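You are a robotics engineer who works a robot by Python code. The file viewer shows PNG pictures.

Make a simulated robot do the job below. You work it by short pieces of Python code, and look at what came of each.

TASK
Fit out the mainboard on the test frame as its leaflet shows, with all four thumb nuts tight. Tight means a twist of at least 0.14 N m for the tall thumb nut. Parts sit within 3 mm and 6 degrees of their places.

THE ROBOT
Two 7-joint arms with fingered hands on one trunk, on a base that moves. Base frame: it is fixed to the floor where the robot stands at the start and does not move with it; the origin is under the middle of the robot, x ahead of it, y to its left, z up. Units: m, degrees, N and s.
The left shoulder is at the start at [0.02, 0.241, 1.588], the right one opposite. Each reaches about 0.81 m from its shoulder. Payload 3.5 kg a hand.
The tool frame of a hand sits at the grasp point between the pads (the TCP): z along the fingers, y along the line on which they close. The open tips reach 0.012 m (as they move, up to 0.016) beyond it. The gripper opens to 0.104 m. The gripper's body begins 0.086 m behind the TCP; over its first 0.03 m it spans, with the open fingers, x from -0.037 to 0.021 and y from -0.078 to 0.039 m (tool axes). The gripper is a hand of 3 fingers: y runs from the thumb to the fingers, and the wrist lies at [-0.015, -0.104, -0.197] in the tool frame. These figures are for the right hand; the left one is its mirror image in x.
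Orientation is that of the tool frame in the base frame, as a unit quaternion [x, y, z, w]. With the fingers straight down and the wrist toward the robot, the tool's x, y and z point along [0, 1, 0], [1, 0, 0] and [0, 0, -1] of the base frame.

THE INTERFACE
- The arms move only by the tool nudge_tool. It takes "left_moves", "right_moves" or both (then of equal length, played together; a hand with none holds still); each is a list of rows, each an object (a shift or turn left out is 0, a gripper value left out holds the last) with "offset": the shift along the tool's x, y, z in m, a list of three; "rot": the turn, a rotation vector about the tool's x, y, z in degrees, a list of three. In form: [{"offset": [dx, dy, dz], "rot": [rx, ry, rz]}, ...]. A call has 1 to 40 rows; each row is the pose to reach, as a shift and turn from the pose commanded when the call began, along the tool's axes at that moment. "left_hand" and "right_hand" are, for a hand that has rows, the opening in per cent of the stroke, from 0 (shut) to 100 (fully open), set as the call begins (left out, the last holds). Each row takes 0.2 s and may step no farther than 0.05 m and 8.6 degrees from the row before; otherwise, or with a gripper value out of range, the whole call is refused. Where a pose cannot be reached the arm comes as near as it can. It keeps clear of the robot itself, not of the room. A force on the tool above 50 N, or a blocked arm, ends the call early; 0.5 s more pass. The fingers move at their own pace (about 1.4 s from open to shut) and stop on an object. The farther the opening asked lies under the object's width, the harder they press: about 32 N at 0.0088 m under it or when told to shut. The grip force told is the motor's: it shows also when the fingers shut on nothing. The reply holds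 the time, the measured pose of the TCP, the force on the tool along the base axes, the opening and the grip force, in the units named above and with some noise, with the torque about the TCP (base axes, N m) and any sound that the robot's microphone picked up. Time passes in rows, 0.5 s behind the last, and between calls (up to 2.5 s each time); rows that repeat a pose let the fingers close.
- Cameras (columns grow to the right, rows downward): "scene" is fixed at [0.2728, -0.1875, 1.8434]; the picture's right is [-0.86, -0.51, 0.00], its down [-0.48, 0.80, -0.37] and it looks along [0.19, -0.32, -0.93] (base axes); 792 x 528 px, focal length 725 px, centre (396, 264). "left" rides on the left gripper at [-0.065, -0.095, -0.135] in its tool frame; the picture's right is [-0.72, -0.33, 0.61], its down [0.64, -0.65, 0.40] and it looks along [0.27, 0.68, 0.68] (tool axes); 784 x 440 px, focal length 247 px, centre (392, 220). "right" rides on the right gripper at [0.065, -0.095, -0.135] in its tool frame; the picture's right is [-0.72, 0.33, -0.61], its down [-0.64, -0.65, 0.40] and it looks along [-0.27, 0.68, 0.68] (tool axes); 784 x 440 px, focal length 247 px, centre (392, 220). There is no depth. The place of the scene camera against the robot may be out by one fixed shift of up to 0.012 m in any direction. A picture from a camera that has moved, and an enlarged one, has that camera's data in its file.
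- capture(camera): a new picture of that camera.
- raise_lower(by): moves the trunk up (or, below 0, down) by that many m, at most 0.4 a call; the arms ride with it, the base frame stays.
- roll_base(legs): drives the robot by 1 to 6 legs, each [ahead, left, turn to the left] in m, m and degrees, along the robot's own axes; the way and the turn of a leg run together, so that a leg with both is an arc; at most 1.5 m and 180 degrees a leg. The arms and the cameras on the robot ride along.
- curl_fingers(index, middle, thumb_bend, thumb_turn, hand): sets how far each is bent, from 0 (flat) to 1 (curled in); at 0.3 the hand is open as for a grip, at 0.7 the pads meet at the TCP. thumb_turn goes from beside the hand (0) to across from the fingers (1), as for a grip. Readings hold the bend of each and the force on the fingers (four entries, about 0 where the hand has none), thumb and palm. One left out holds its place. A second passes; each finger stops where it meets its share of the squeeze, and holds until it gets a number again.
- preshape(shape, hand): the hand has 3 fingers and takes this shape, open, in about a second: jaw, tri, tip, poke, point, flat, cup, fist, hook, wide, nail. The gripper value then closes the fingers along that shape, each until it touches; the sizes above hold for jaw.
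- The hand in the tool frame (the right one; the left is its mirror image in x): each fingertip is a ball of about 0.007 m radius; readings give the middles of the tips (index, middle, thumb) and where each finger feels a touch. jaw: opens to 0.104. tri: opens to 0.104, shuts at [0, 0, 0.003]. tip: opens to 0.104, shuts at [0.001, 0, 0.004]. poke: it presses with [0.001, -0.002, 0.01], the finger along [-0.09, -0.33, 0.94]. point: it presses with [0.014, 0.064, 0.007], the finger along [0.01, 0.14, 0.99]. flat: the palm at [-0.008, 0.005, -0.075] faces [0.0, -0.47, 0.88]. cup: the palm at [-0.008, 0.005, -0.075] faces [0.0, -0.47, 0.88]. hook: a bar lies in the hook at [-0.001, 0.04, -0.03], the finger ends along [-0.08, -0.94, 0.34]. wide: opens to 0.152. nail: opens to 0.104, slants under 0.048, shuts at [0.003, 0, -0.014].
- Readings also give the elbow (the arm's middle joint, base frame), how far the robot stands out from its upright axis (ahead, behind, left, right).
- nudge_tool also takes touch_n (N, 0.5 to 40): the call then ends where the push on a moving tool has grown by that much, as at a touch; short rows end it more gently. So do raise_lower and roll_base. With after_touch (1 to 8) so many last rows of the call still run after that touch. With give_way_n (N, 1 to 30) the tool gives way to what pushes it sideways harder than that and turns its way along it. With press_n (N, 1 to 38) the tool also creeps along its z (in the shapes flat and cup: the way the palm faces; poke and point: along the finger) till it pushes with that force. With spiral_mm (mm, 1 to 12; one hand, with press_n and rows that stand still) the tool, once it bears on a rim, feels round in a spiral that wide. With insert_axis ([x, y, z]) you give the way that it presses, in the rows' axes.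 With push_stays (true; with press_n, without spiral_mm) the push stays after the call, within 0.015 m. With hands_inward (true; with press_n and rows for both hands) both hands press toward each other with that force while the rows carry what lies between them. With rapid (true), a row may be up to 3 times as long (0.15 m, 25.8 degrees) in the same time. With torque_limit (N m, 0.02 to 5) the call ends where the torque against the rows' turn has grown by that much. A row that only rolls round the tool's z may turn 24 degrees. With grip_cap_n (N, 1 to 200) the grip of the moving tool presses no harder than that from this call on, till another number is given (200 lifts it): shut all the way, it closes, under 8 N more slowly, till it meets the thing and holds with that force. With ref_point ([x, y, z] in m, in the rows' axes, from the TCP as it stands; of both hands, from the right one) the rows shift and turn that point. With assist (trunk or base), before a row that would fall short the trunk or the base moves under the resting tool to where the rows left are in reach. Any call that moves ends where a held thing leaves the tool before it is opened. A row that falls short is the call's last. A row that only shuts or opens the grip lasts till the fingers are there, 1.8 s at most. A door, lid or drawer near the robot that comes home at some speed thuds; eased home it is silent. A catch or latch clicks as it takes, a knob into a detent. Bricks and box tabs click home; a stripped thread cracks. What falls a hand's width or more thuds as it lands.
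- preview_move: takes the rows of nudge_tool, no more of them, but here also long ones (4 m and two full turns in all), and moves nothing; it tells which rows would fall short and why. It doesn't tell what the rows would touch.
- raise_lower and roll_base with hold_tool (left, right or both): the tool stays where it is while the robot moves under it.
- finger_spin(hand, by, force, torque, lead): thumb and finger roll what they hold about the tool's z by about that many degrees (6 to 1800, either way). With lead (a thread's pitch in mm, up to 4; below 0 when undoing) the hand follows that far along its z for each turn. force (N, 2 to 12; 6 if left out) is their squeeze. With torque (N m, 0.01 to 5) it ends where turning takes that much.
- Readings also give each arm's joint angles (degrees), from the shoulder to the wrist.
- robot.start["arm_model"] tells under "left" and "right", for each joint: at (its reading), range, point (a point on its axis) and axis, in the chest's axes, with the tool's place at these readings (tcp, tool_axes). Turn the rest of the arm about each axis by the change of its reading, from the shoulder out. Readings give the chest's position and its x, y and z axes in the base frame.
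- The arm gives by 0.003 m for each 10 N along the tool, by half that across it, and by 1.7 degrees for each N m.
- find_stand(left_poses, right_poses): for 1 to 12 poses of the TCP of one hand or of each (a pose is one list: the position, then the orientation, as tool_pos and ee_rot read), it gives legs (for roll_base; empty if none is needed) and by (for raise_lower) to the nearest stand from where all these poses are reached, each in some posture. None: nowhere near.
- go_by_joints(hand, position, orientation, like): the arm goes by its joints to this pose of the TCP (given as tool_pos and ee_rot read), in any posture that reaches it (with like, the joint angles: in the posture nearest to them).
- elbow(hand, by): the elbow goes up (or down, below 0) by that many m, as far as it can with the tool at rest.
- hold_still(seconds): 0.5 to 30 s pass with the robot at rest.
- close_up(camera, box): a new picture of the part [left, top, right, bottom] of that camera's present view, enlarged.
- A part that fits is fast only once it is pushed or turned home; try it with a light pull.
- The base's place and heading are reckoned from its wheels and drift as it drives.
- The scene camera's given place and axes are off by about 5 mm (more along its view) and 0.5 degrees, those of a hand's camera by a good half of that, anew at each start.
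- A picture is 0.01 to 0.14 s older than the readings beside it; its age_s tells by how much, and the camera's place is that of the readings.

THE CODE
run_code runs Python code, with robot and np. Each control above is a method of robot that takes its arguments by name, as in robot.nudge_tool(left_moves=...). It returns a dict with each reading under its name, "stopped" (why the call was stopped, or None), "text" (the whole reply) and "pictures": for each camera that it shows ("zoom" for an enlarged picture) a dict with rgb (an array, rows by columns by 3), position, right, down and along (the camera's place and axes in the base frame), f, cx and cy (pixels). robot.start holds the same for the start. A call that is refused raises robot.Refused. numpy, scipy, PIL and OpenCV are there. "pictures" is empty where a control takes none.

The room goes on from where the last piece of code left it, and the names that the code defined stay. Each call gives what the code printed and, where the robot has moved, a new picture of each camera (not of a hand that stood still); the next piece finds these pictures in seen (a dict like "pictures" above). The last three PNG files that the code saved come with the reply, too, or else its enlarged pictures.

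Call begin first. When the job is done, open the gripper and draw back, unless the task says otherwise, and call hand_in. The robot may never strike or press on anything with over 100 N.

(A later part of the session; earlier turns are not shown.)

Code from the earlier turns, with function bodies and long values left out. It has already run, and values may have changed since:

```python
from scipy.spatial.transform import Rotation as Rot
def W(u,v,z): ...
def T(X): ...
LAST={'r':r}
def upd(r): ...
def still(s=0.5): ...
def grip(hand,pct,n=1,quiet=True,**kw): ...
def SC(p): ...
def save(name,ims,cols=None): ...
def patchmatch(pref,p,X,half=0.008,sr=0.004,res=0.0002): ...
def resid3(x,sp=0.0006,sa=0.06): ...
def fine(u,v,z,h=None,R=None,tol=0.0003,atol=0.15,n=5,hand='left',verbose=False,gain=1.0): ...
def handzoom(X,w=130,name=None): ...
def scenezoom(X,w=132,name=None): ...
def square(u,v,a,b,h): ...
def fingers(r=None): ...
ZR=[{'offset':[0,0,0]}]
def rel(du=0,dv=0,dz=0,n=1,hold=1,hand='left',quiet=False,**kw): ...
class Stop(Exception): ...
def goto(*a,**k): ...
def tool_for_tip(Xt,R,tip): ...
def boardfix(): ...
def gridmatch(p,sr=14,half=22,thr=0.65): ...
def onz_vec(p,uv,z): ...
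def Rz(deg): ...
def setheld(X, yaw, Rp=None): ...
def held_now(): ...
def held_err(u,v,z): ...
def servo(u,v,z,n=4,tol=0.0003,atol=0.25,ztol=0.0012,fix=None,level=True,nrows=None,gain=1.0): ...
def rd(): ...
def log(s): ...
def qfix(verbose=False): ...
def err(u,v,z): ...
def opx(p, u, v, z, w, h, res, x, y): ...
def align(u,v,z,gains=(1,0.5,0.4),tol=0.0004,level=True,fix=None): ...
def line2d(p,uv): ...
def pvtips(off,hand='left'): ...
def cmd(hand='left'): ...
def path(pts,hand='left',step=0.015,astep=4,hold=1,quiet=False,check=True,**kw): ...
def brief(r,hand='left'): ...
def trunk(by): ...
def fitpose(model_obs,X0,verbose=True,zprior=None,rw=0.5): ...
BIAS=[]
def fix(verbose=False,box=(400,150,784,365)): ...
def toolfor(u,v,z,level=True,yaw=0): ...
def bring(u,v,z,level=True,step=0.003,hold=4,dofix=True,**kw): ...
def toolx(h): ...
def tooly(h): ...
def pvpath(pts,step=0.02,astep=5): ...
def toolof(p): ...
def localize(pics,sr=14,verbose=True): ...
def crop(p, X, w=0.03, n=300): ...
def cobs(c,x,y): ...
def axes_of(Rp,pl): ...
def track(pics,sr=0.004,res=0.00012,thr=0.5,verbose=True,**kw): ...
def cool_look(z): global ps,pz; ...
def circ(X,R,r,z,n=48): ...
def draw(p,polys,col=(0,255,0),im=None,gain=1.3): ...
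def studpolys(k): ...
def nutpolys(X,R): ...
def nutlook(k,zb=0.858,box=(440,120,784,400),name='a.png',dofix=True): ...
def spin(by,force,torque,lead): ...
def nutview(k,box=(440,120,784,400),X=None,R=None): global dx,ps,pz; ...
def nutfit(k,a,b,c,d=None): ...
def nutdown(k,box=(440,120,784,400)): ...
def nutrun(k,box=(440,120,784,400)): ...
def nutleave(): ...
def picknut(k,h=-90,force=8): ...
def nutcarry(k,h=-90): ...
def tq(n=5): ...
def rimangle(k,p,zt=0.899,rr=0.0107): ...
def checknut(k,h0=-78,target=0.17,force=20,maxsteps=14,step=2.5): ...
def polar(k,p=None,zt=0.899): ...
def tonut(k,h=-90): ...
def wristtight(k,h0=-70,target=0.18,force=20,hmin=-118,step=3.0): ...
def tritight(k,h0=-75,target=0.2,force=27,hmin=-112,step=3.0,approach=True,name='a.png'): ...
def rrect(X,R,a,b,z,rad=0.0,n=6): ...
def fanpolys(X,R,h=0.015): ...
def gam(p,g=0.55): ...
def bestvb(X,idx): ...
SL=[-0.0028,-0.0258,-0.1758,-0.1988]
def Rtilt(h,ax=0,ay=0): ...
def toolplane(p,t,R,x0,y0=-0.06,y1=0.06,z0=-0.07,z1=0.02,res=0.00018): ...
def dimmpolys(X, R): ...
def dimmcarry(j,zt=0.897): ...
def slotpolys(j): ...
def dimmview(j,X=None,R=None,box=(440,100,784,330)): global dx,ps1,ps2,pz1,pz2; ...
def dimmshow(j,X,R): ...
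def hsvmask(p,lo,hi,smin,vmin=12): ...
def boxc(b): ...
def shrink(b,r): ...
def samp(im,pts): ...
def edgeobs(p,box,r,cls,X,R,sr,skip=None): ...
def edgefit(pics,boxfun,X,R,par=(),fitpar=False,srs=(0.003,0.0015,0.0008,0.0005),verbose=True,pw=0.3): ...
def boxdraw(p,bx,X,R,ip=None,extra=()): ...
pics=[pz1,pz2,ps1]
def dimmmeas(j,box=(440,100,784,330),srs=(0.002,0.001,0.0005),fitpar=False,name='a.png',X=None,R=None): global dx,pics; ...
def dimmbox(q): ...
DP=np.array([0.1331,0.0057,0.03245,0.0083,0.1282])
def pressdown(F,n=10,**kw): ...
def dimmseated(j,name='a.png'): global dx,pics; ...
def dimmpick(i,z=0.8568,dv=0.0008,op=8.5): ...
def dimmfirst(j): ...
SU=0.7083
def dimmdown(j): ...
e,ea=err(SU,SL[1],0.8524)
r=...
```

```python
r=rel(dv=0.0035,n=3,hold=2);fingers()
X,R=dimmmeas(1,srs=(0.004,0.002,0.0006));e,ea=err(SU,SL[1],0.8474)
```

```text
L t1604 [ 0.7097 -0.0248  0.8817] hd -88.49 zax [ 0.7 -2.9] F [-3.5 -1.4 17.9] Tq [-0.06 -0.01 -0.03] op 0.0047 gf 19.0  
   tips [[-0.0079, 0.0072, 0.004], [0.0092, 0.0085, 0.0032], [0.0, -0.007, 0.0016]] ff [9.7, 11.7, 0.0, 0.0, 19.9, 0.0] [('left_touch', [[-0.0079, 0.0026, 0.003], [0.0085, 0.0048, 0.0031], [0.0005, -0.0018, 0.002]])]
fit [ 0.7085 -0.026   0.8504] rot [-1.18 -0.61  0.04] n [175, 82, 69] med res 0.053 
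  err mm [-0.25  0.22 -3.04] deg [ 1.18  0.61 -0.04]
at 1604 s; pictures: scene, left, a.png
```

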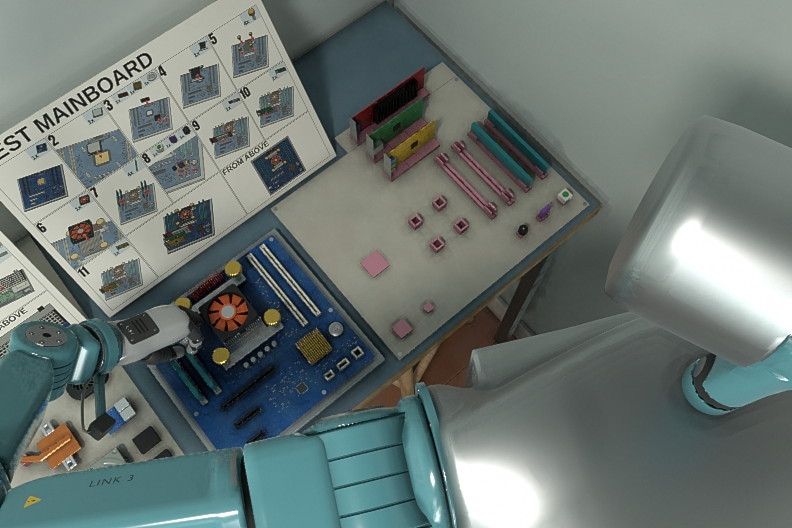

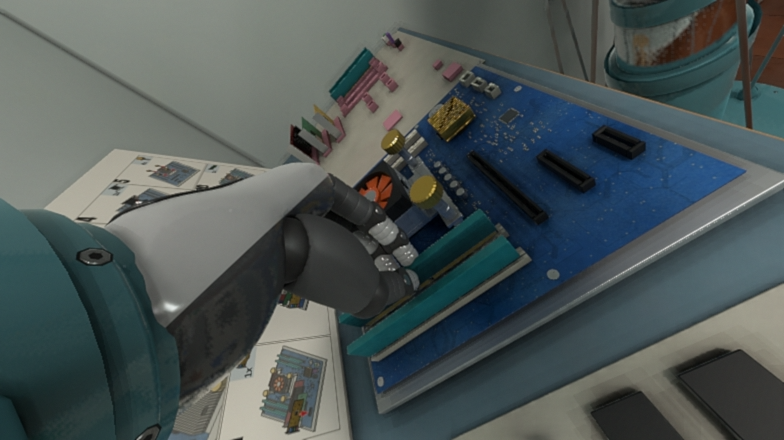

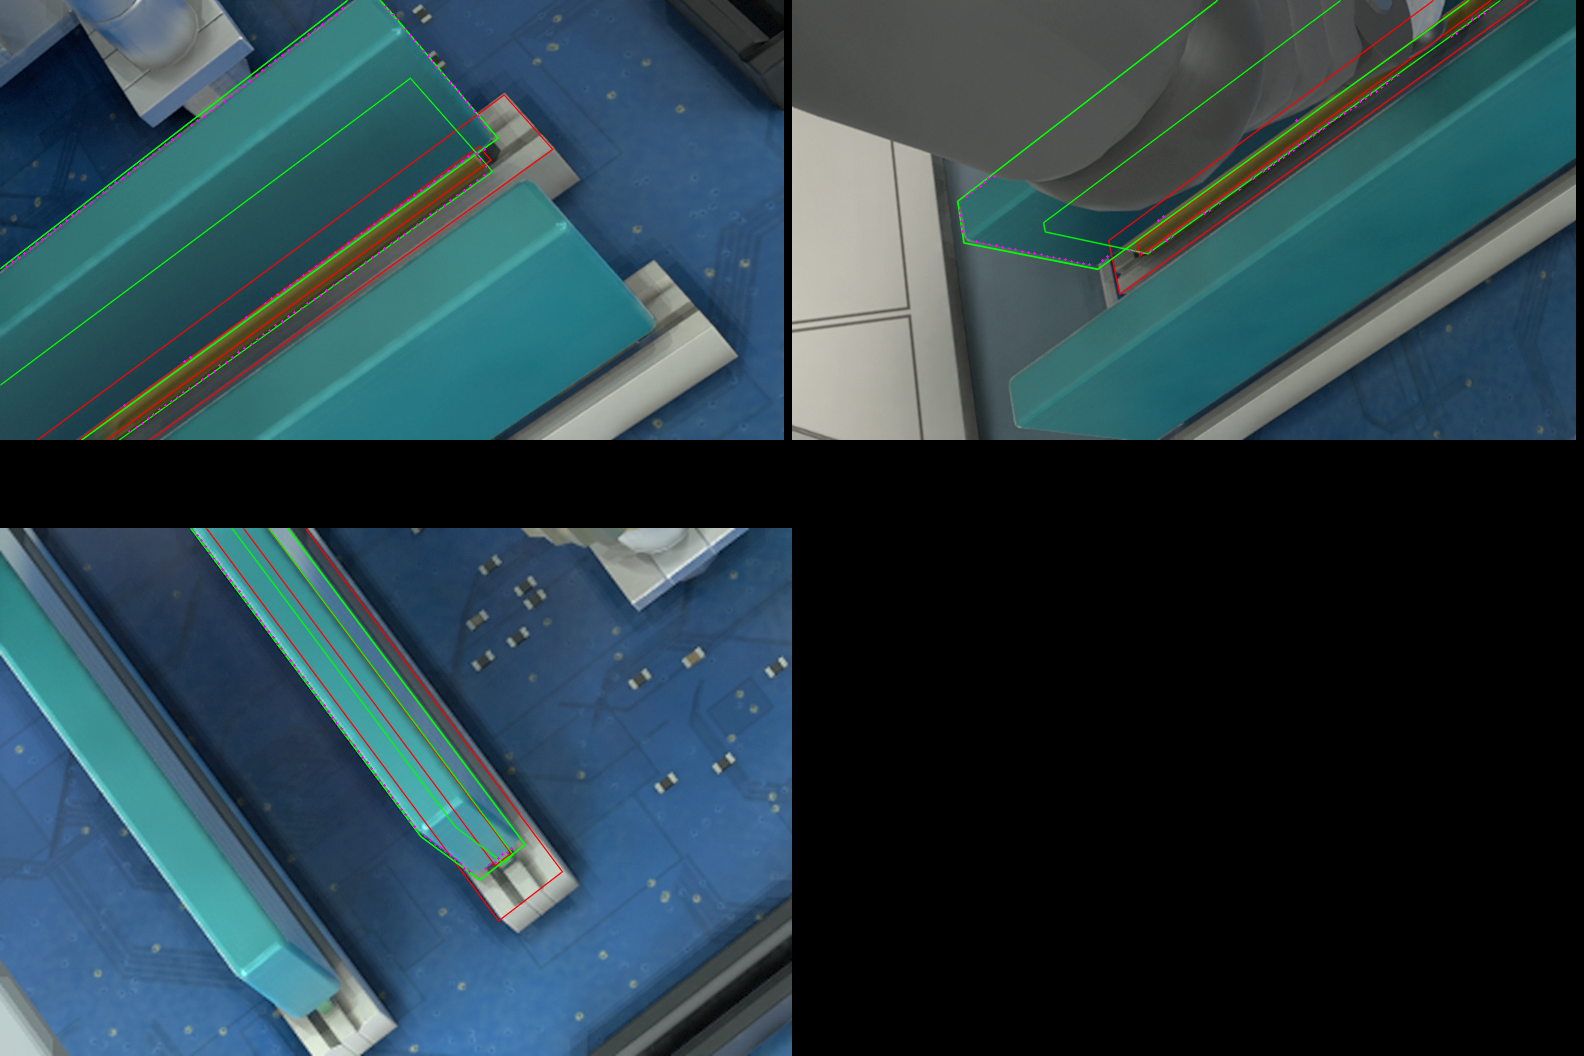

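```python
r=rel(du=-0.001,n=1,hold=1)
r=upd(robot.nudge_tool(left_moves=ZR*2,left_hand=0,grip_cap_n=22))
r=pressdown(23,n=10)
X,R=dimmmeas(1,srs=(0.004,0.002,0.0006));err(SU,SL[1],0.8474)
```

```text
L t1605 [ 0.7095 -0.0252  0.8815] hd -88.62 zax [ 0.9 -2.9] F [-0.9 -1.7 19.1] Tq [-0.02  0.   -0.02] op 0.0047 gf 19.4  
L t1607 [ 0.7086 -0.0246  0.8775] hd -88.38 zax [ 0.9 -2.9] F [-0.6 -1.3 23.2] Tq [-0.03  0.01 -0.02] op 0.0048 gf 22.4  ['heard: snap']
   tips [[-0.0089, 0.0074, 0.003], [0.0091, 0.0077, 0.0018], [0.0, -0.007, 0.0016]] ff [11.7, 12.9, 0.1, 0.0, 23.0, 0.0] [('left_touch', [[-0.0095, 0.0033, 0.003], [0.0088, 0.0036, 0.0027], [0.0006, -0.0022, 0.002]])]
fit [ 0.7084 -0.0259  0.8471] rot [-1.09  0.24 -0.02] n [110, 28, 75] med res 0.025 
  err mm [-0.09  0.11  0.27] deg [ 1.09 -0.24  0.02]
at 1607 s; pictures: scene, left, a.png
```

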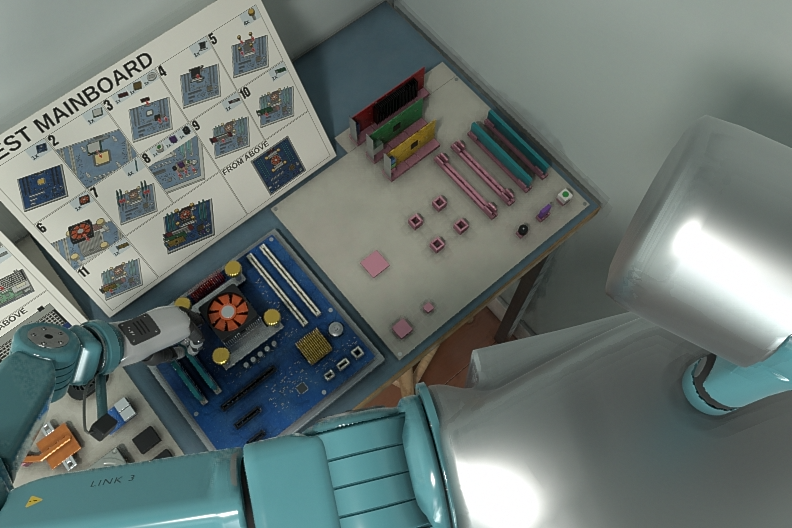

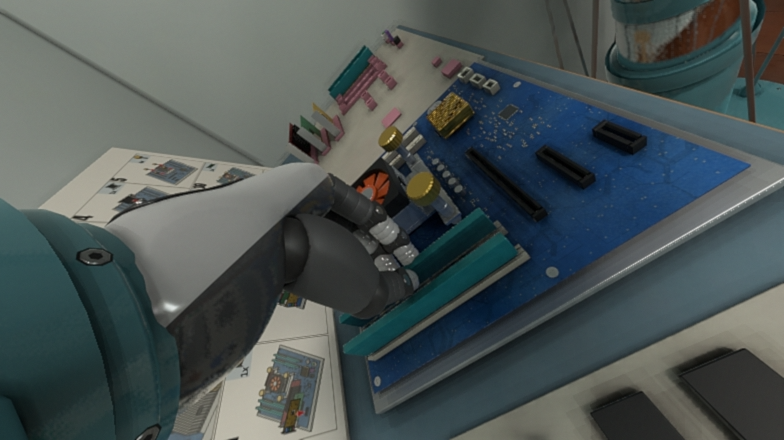

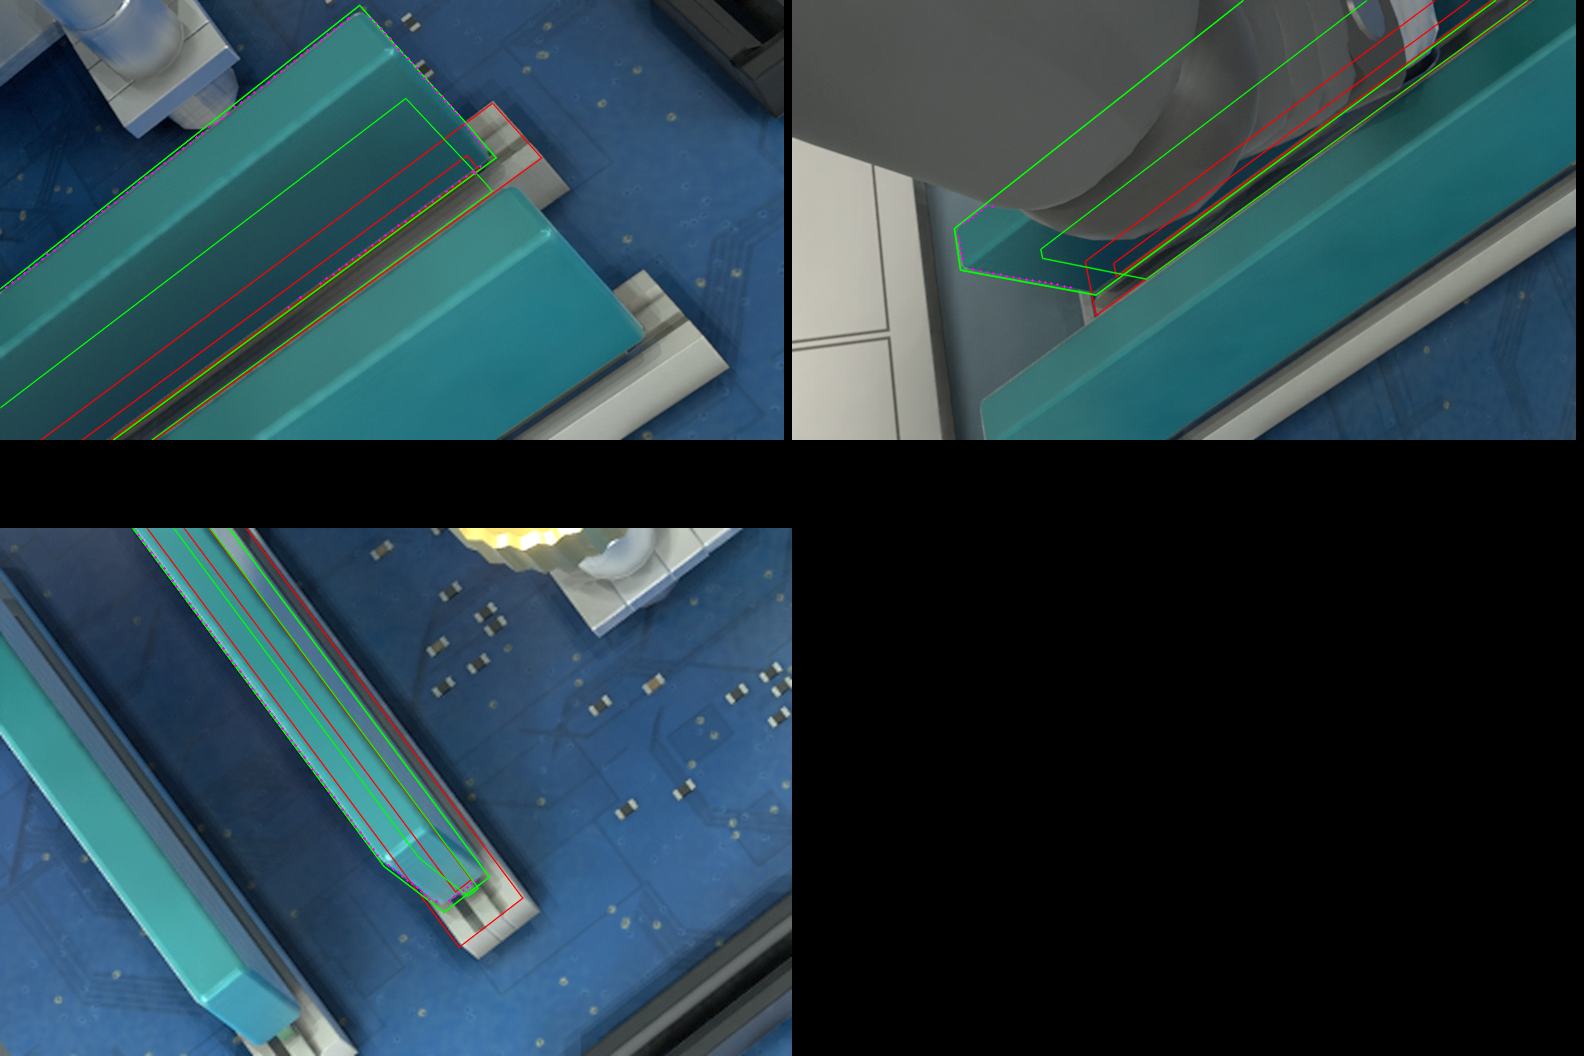

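```python
def dimmrelease(j):
    F=still(0.5)['left_mean force'][2]
    r=rel(dz=min(max(F-6,0)*0.0003,0.005),n=2,hold=1)
    r=grip('left',7.5,n=4,quiet=False);fingers()
    r=rel(dz=0.02,n=6,hold=1,touch_n=5);fingers()
    dimmseated(j)
dimmrelease(1)
```

```text
L t1609 [ 0.7086 -0.0251  0.8778] hd -88.38 zax [ 0.7 -2.8] F [-0.1 -2.2 12.3] Tq [-0.08 -0.02 -0.01] op 0.0048 gf 21.9  
L t1611 [ 0.709  -0.0244  0.8792] hd -88.38 zax [ 0.7 -2.7] F [ 0.5 -1.1  0. ] Tq [-0.   -0.02 -0.01] op 0.0106 gf 0.7  
   tips [[-0.0091, 0.0097, 0.0032], [0.009, 0.0097, 0.0031], [0.0002, -0.009, 0.0018]] ff [0.4, 0.4, 0.0, 0.1, 1.2, 0.1] [('left_touch', [[-0.0088, 0.0035, 0.0021], [0.01, 0.0045, 0.0028], [-0.0007, -0.0081, 0.0013]])]
L t1612 [ 0.7084 -0.022   0.8916] hd -88.38 zax [ 0.7 -2.7] F [-0.2 -0.8  0.2] Tq [-0.01  0.02  0.  ] op 0.0072 gf 0.0  
   tips [[-0.0083, 0.0114, 0.0041], [0.0086, 0.011, 0.0041], [-0.0006, -0.0114, 0.0029]] ff [0.1, 0.1, 0.1, 0.0, 0.0, 0.0] []
fit [ 0.7084 -0.026   0.8472] rot [-2.41  0.22 -0.01] n [97, 21, 71] med res 0.022
at 1613 s; pictures: scene, left, a.png
```

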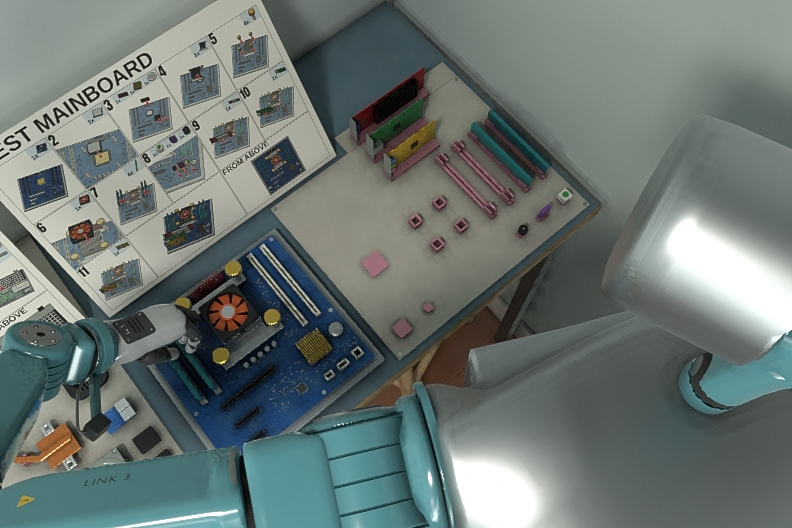

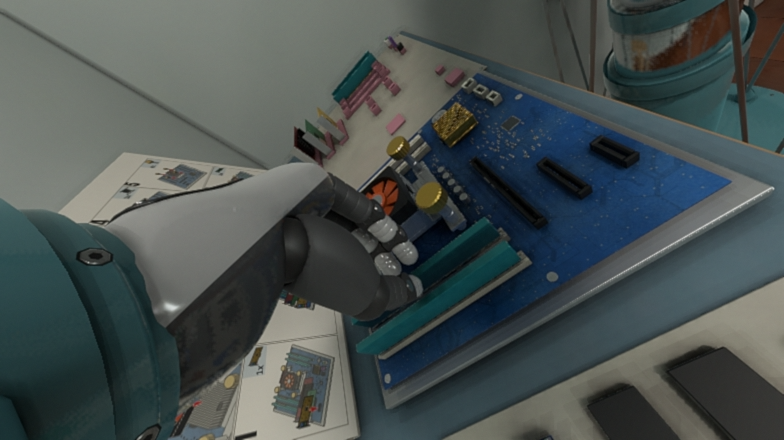

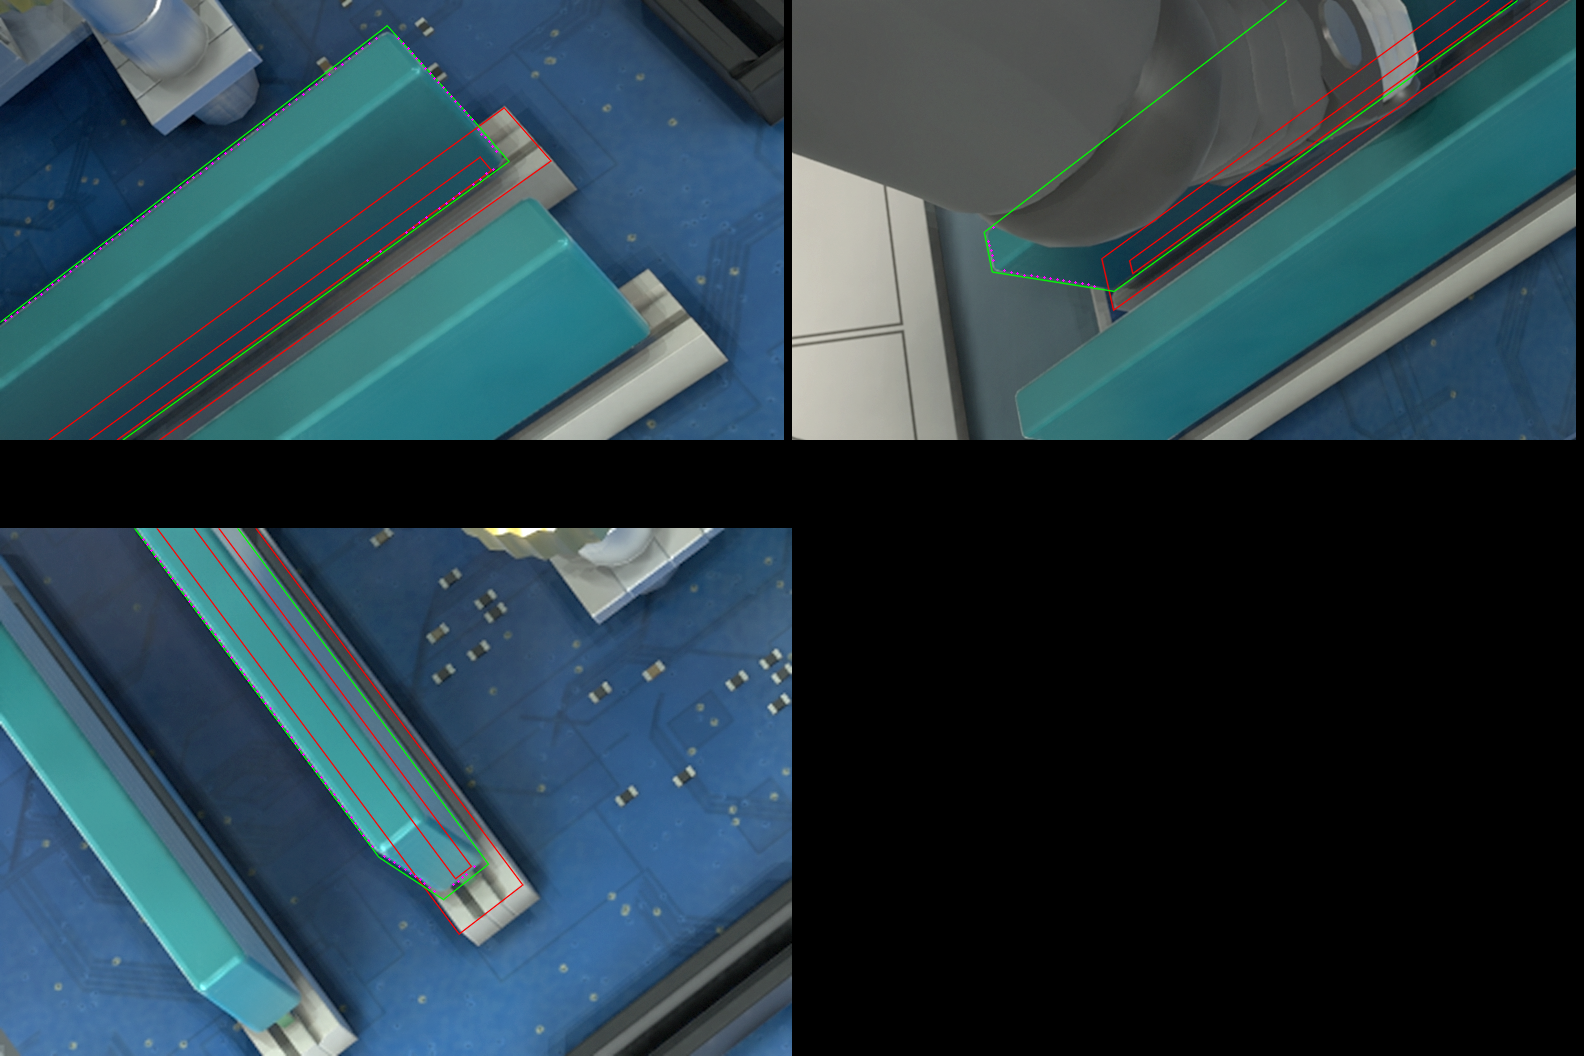

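```python
r=rel(dz=0.015,n=3,hold=2,touch_n=5);fingers()
dimmseated(0,'b.png');dimmseated(1)
```

```text
L t1614 [ 0.7052 -0.0219  0.9068] hd -88.38 zax [ 0.7 -2.8] F [-0.4 -0.6  0.2] Tq [ 0.04 -0.01 -0.01] op 0.0075 gf 0.1  
   tips [[-0.0083, 0.0114, 0.0041], [0.0086, 0.011, 0.0041], [-0.0006, -0.0114, 0.0029]] ff [0.0, 0.1, 0.0, 0.0, 0.0, 0.0] []
fit [ 0.7084 -0.0027  0.8473] rot [-0.14 -0.    0.05] n [143, 165, 72] med res 0.021 
fit [ 0.7084 -0.026   0.8473] rot [-2.39  0.13  0.  ] n [90, 18, 72] med res 0.025
at 1614 s; pictures: scene, left, b.png, a.png
```

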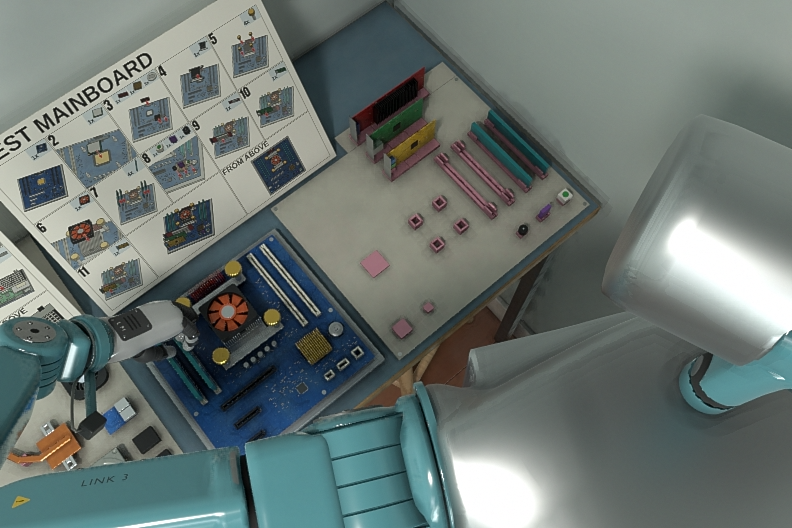

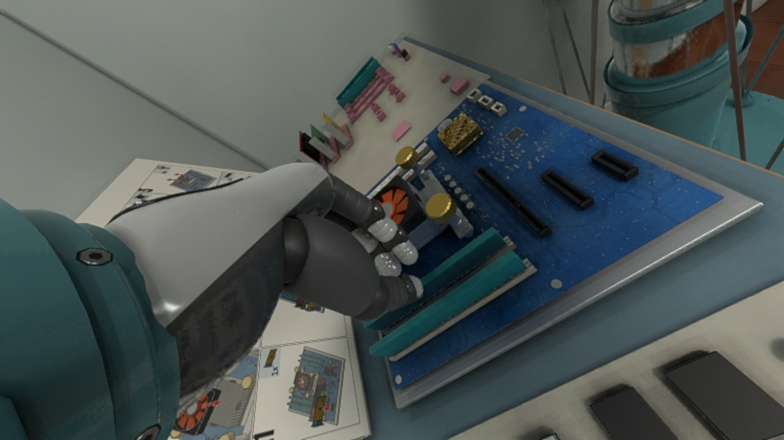

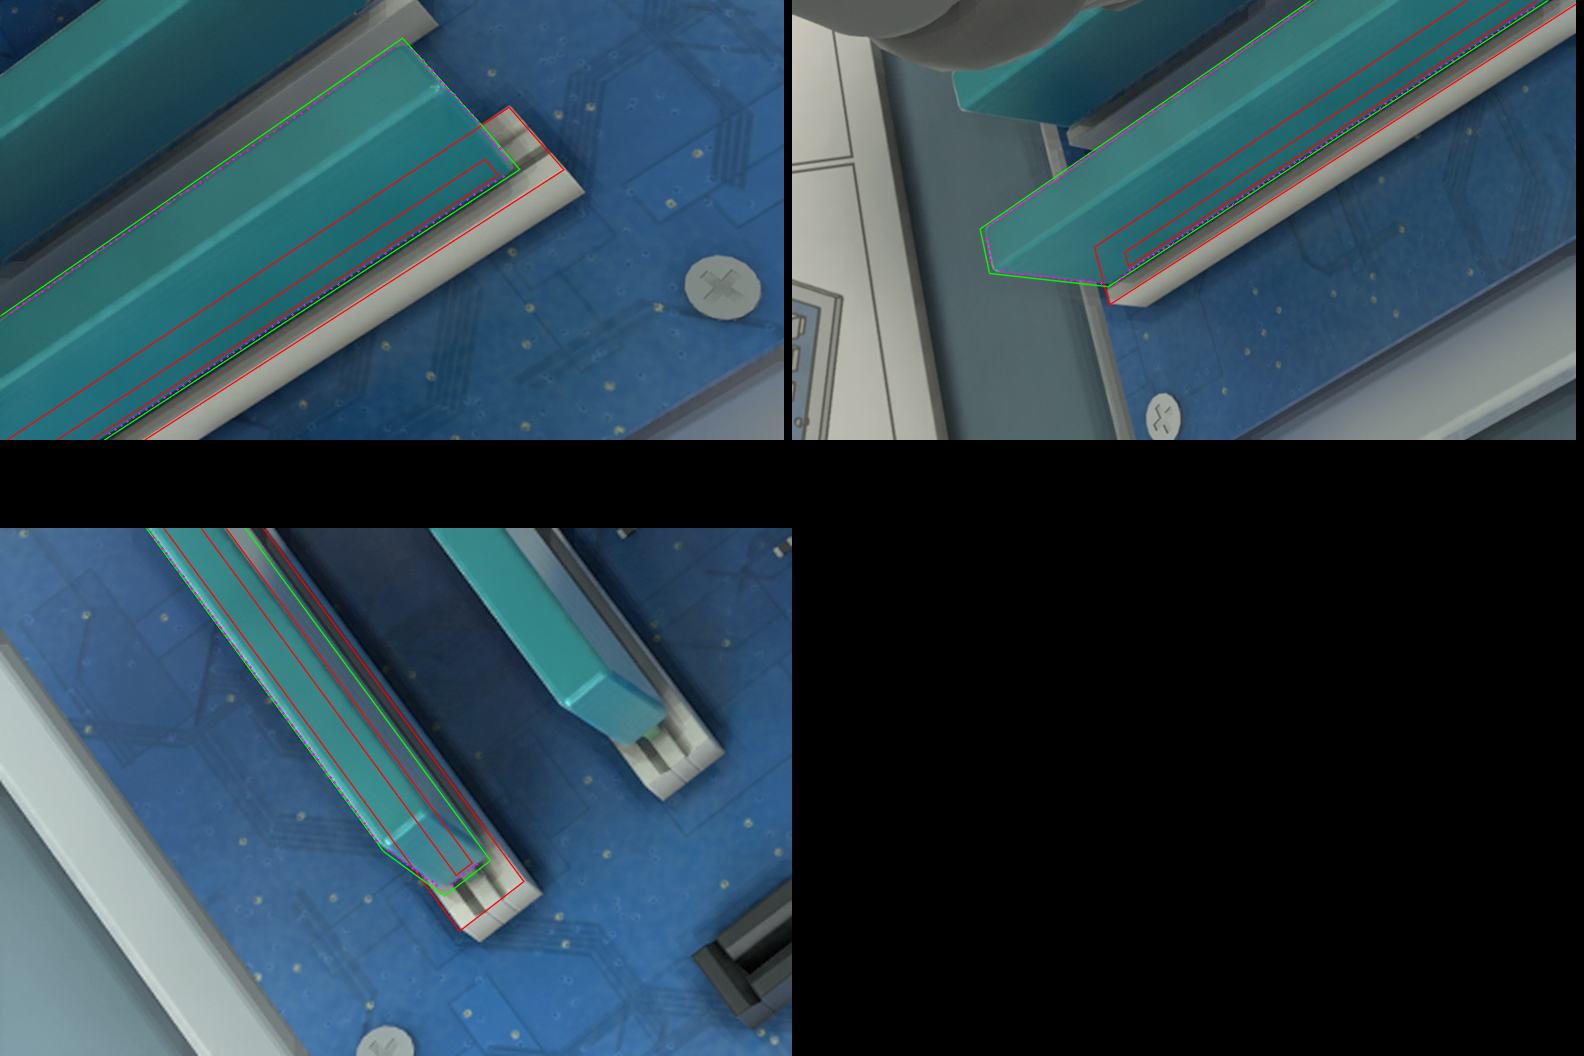

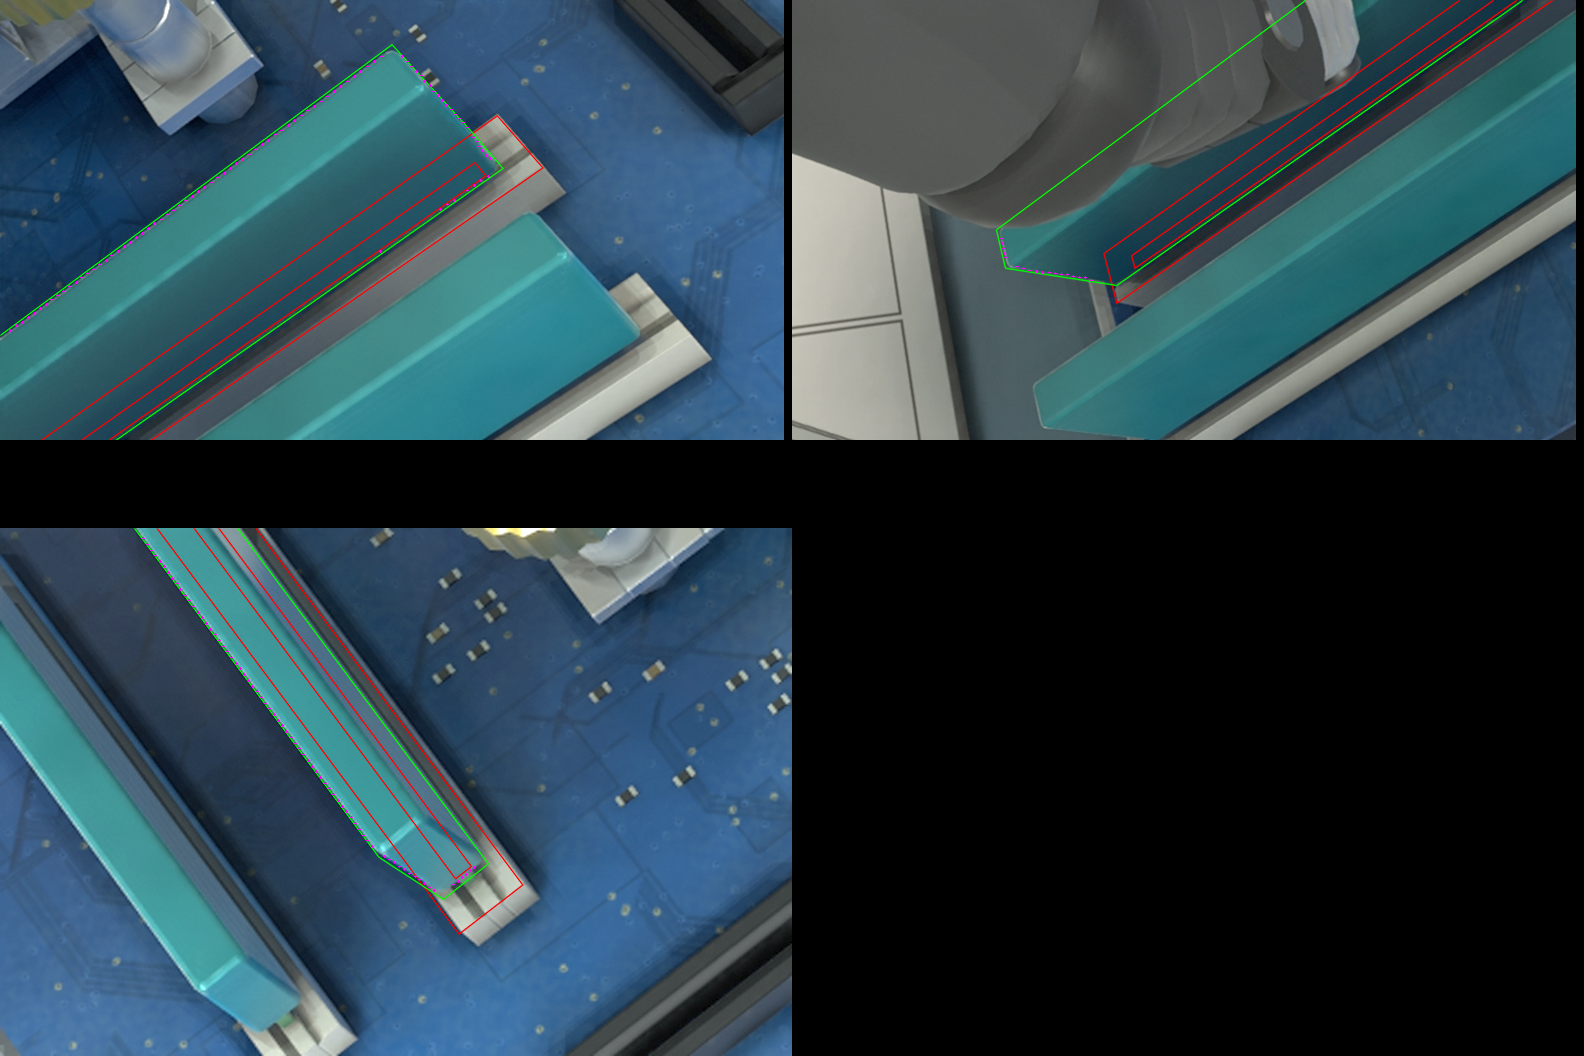

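```python
grip('left',10,n=3)
b=T(np.mean(BIAS[-3:],0)[:3]);print(b)
r=path([(SU,-0.0258,0.90,-90,0.004),(SU,-0.0258,0.8825,-90,0.003)],hold=3,touch_n=2.5);fingers()
for i in range(5):
    r=rel(dv=-0.001,n=1,hold=2,touch_n=3,quiet=True);ff=r['left_finger forces']
    dimmseated(1);print(T(LAST['true'][0]),ff)
    X=W(SU,SL[1],0.847);X,R,_=edgefit(pics,lambda q:dimmbox(q)[:2],X,np.eye(3),DP,srs=(0.0015,0.001,0.0005),verbose=False)
    if T(Rot.from_matrix(R).as_rotvec(degrees=True))[0]>-0.7 or ff[4]>3: break
r=rel(dv=0.0015,n=1,hold=1,quiet=True)
r=rel(dz=0.025,n=6,hold=2,touch_n=4);dimmseated(1)
```

```text
[-0.0004  0.0002  0.0005]
L t1617 [ 0.7077 -0.0257  0.8831] hd -89.98 zax [-0.2  0.2] F [-0.5  0.3 -0.5] Tq [-0.01  0.02  0.  ] op 0.01 gf 0.0  
   tips [[-0.0094, 0.0119, 0.0043], [0.009, 0.0122, 0.0041], [0.0001, -0.013, 0.0026]] ff [0.1, 0.1, 0.0, 0.0, 0.5, 0.1] [('left_touch', [None, None, [-0.0035, -0.0211, 0.0054]])]
fit [ 0.7084 -0.026   0.8473] rot [-2.27  0.08  0.04] n [94, 28, 70] med res 0.022 
[ 0.7082 -0.0271  0.8835] [0.0, 0.0, 0.0, 0.1, 0.0, 0.0]
fit [ 0.7084 -0.026   0.8473] rot [-2.13  0.09  0.05] n [89, 28, 73] med res 0.023 
[ 0.709  -0.0276  0.8836] [0.0, 0.0, 0.0, 0.1, 0.2, 0.0]
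fit [ 0.7084 -0.026   0.8473] rot [-1.06  0.14  0.02] n [98, 30, 73] med res 0.023 
[ 0.7084 -0.0285  0.8835] [0.1, 0.1, 0.0, 0.1, 0.2, 0.0]
fit [ 0.7084 -0.0259  0.8474] rot [-0.59  0.09  0.03] n [100, 28, 71] med res 0.021 
[ 0.7091 -0.029   0.8837] [0.1, 0.0, 0.1, 0.0, 0.2, 0.0]
L t1622 [ 0.7089 -0.028   0.9077] hd -89.98 zax [-0.1  0.1] F [ 0.4  0.6 -0.5] Tq [-0.    0.01  0.02] op 0.0108 gf 0.1  
fit [ 0.7084 -0.0258  0.8473] rot [-0.36  0.04  0.06] n [88, 23, 70] med res 0.023
at 1622 s; pictures: scene, left, a.png
```

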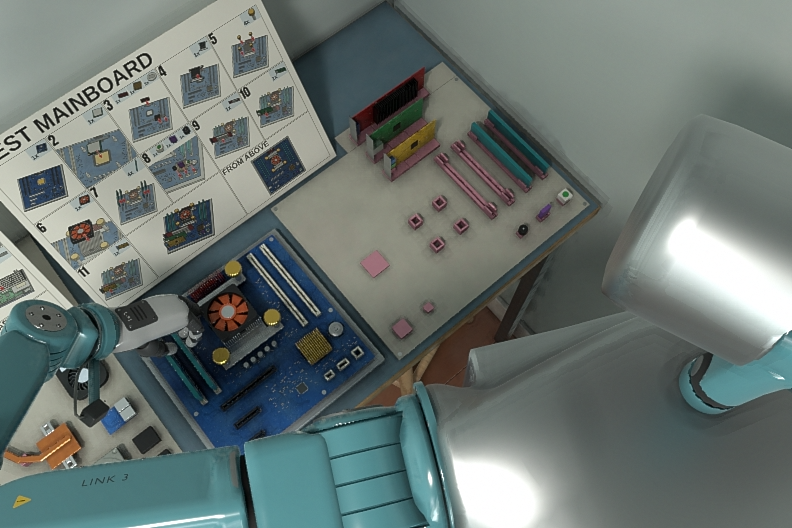

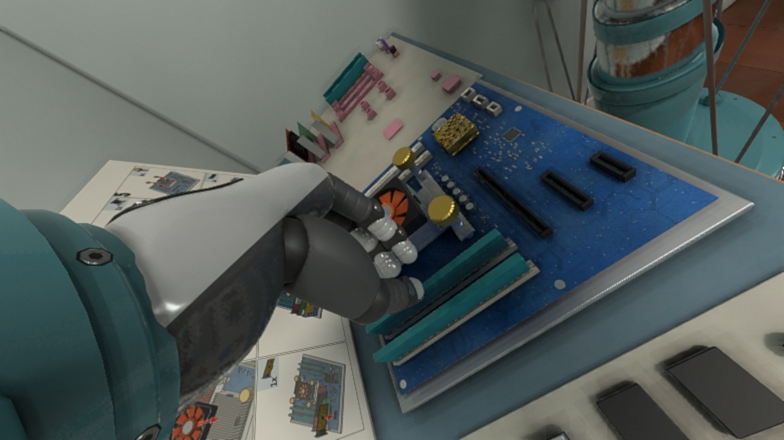

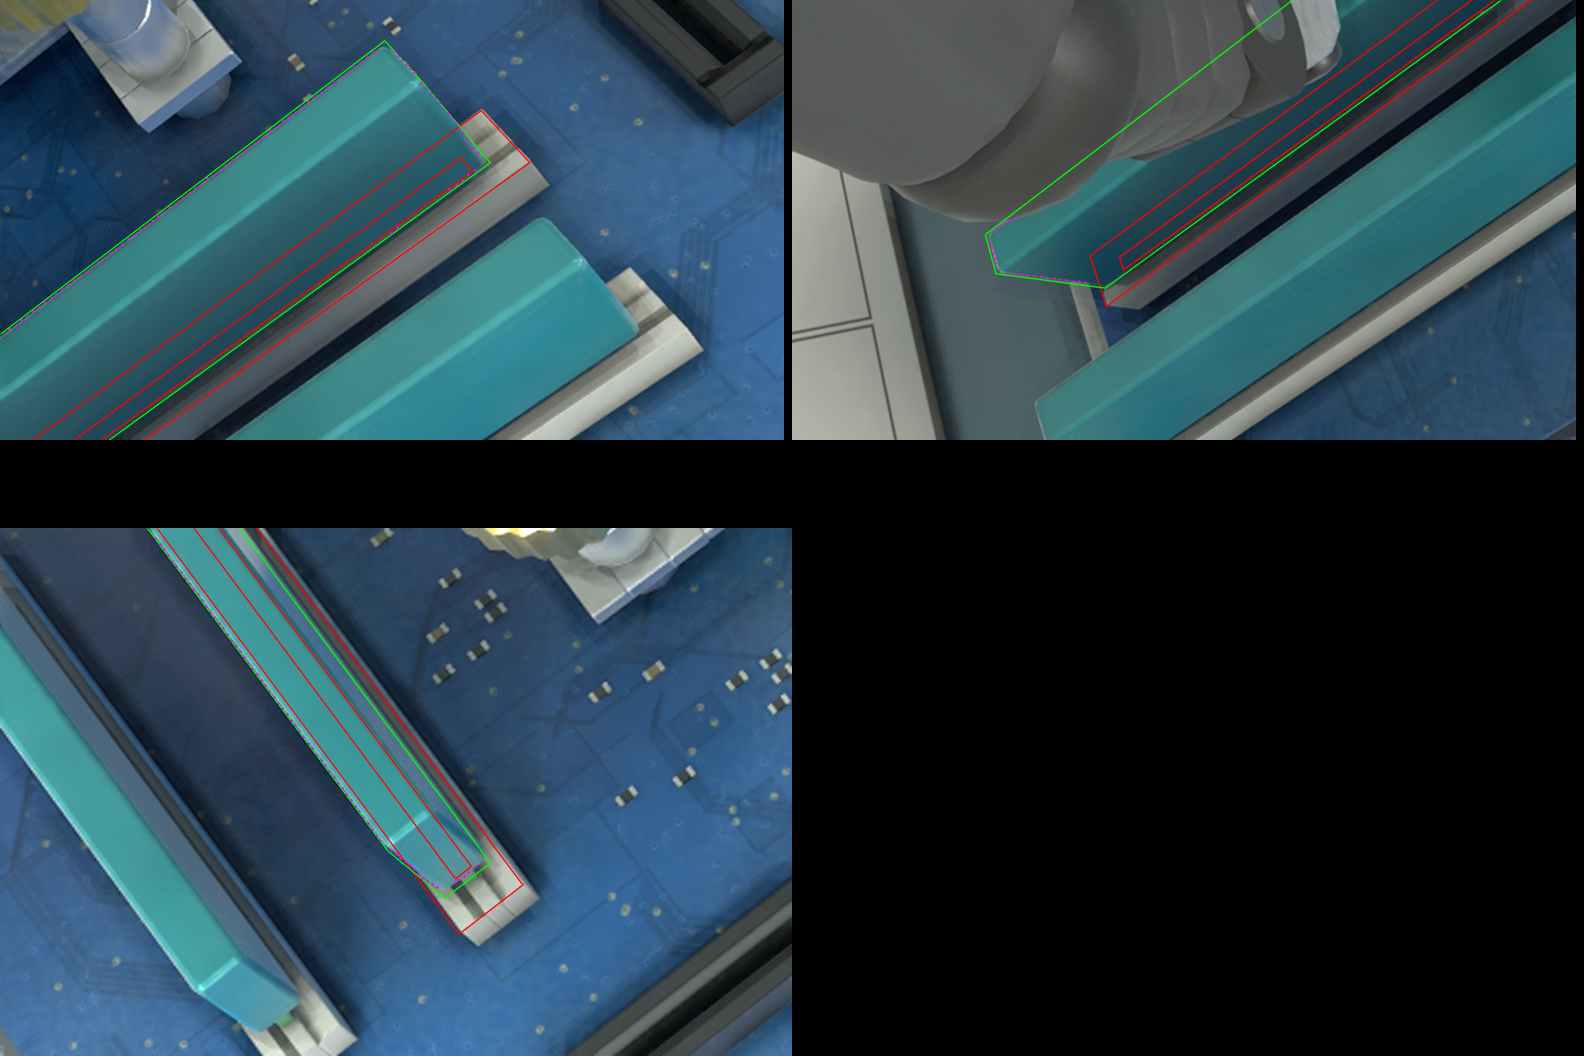

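```python
dimmseated(0,'b.png')
dimmpick(2,z=0.856)
assert LAST['r']['left_finger forces'][4]>6
dimmcarry(2,0.899)
X,R=dimmfirst(2)
```

```text
fit [ 0.7083 -0.0025  0.8474] rot [-0.04  0.13  0.01] n [141, 160, 68] med res 0.026 
L t1632 [ 0.6659 -0.5764  0.8759] hd -89.98 zax [-0.1  0.1] F [0.3 0.2 1.1] Tq [ 0.01 -0.03 -0.01] op 0.0092 gf 0.0  
   tips [[-0.0093, 0.0108, 0.0043], [0.0092, 0.012, 0.0045], [0.0005, -0.0119, 0.0029]] ff [0.0, 0.0, 0.0, 0.1, 0.1, 0.0] []
L t1634 [ 0.6656 -0.5772  0.8547] hd -89.98 zax [-0.1  0.1] F [0.5 0.3 1. ] Tq [0.01 0.03 0.01] op 0.0092 gf 0.2  
   tips [[-0.0093, 0.0108, 0.0043], [0.0092, 0.012, 0.0045], [0.0005, -0.0119, 0.0029]] ff [0.1, 0.0, 0.1, 0.1, 0.0, 0.1] []
L t1636 [ 0.6657 -0.5773  0.8546] hd -89.98 zax [-0.1  0.1] F [ 0.4 -1.3  0.2] Tq [-0.02 -0.02  0.03] op 0.0025 gf 13.6  
   tips [[-0.0083, 0.0081, 0.0043], [0.0092, 0.0081, 0.0042], [0.0007, -0.0089, 0.0024]] ff [7.7, 5.7, 0.0, 0.0, 12.7, 0.0] [('left_touch', [[-0.009, 0.003, 0.0032], [0.0096, 0.0027, 0.0037], [-0.0003, -0.0029, 0.0032]])]
L t1640 [ 0.6666 -0.5771  0.8821] hd -89.98 zax [-0.1  0.1] F [-0.9  0.3 -0.2] Tq [-0.02  0.03 -0.03] op 0.002 gf 13.7  
   tips [[-0.0094, 0.0076, 0.0049], [0.0092, 0.0081, 0.0042], [0.0005, -0.0084, 0.0029]] ff [6.8, 5.9, 0.0, 0.1, 12.8, 0.0] [('left_touch', [[-0.0092, 0.003, 0.0049], [0.0096, 0.0026, 0.003], [0.0, -0.0033, 0.0024]])]
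L t1648 [ 0.7084 -0.1747  0.8989] hd -89.98 zax [-0.1  0.1] F [-0.1 -0.3 -0.7] Tq [-0.02  0.05 -0.01] op 0.0024 gf 14.2  
   tips [[-0.0083, 0.007, 0.0038], [0.008, 0.0086, 0.0036], [0.0005, -0.0084, 0.0029]] ff [6.8, 6.5, 0.0, 0.0, 13.2, 0.0] [('left_touch', [[-0.0097, 0.0035, 0.0041], [0.0086, 0.0033, 0.0036], [-0.0017, -0.0023, 0.0031]])]
fit [ 0.7078 -0.1739  0.8719] rot [ 2.16 -0.17 -1.22] n [152, 67, 61] med res 0.025 
TCP [ 0.7083 -0.1746  0.8994]
at 1648 s; pictures: scene, left, b.png, a.png
```

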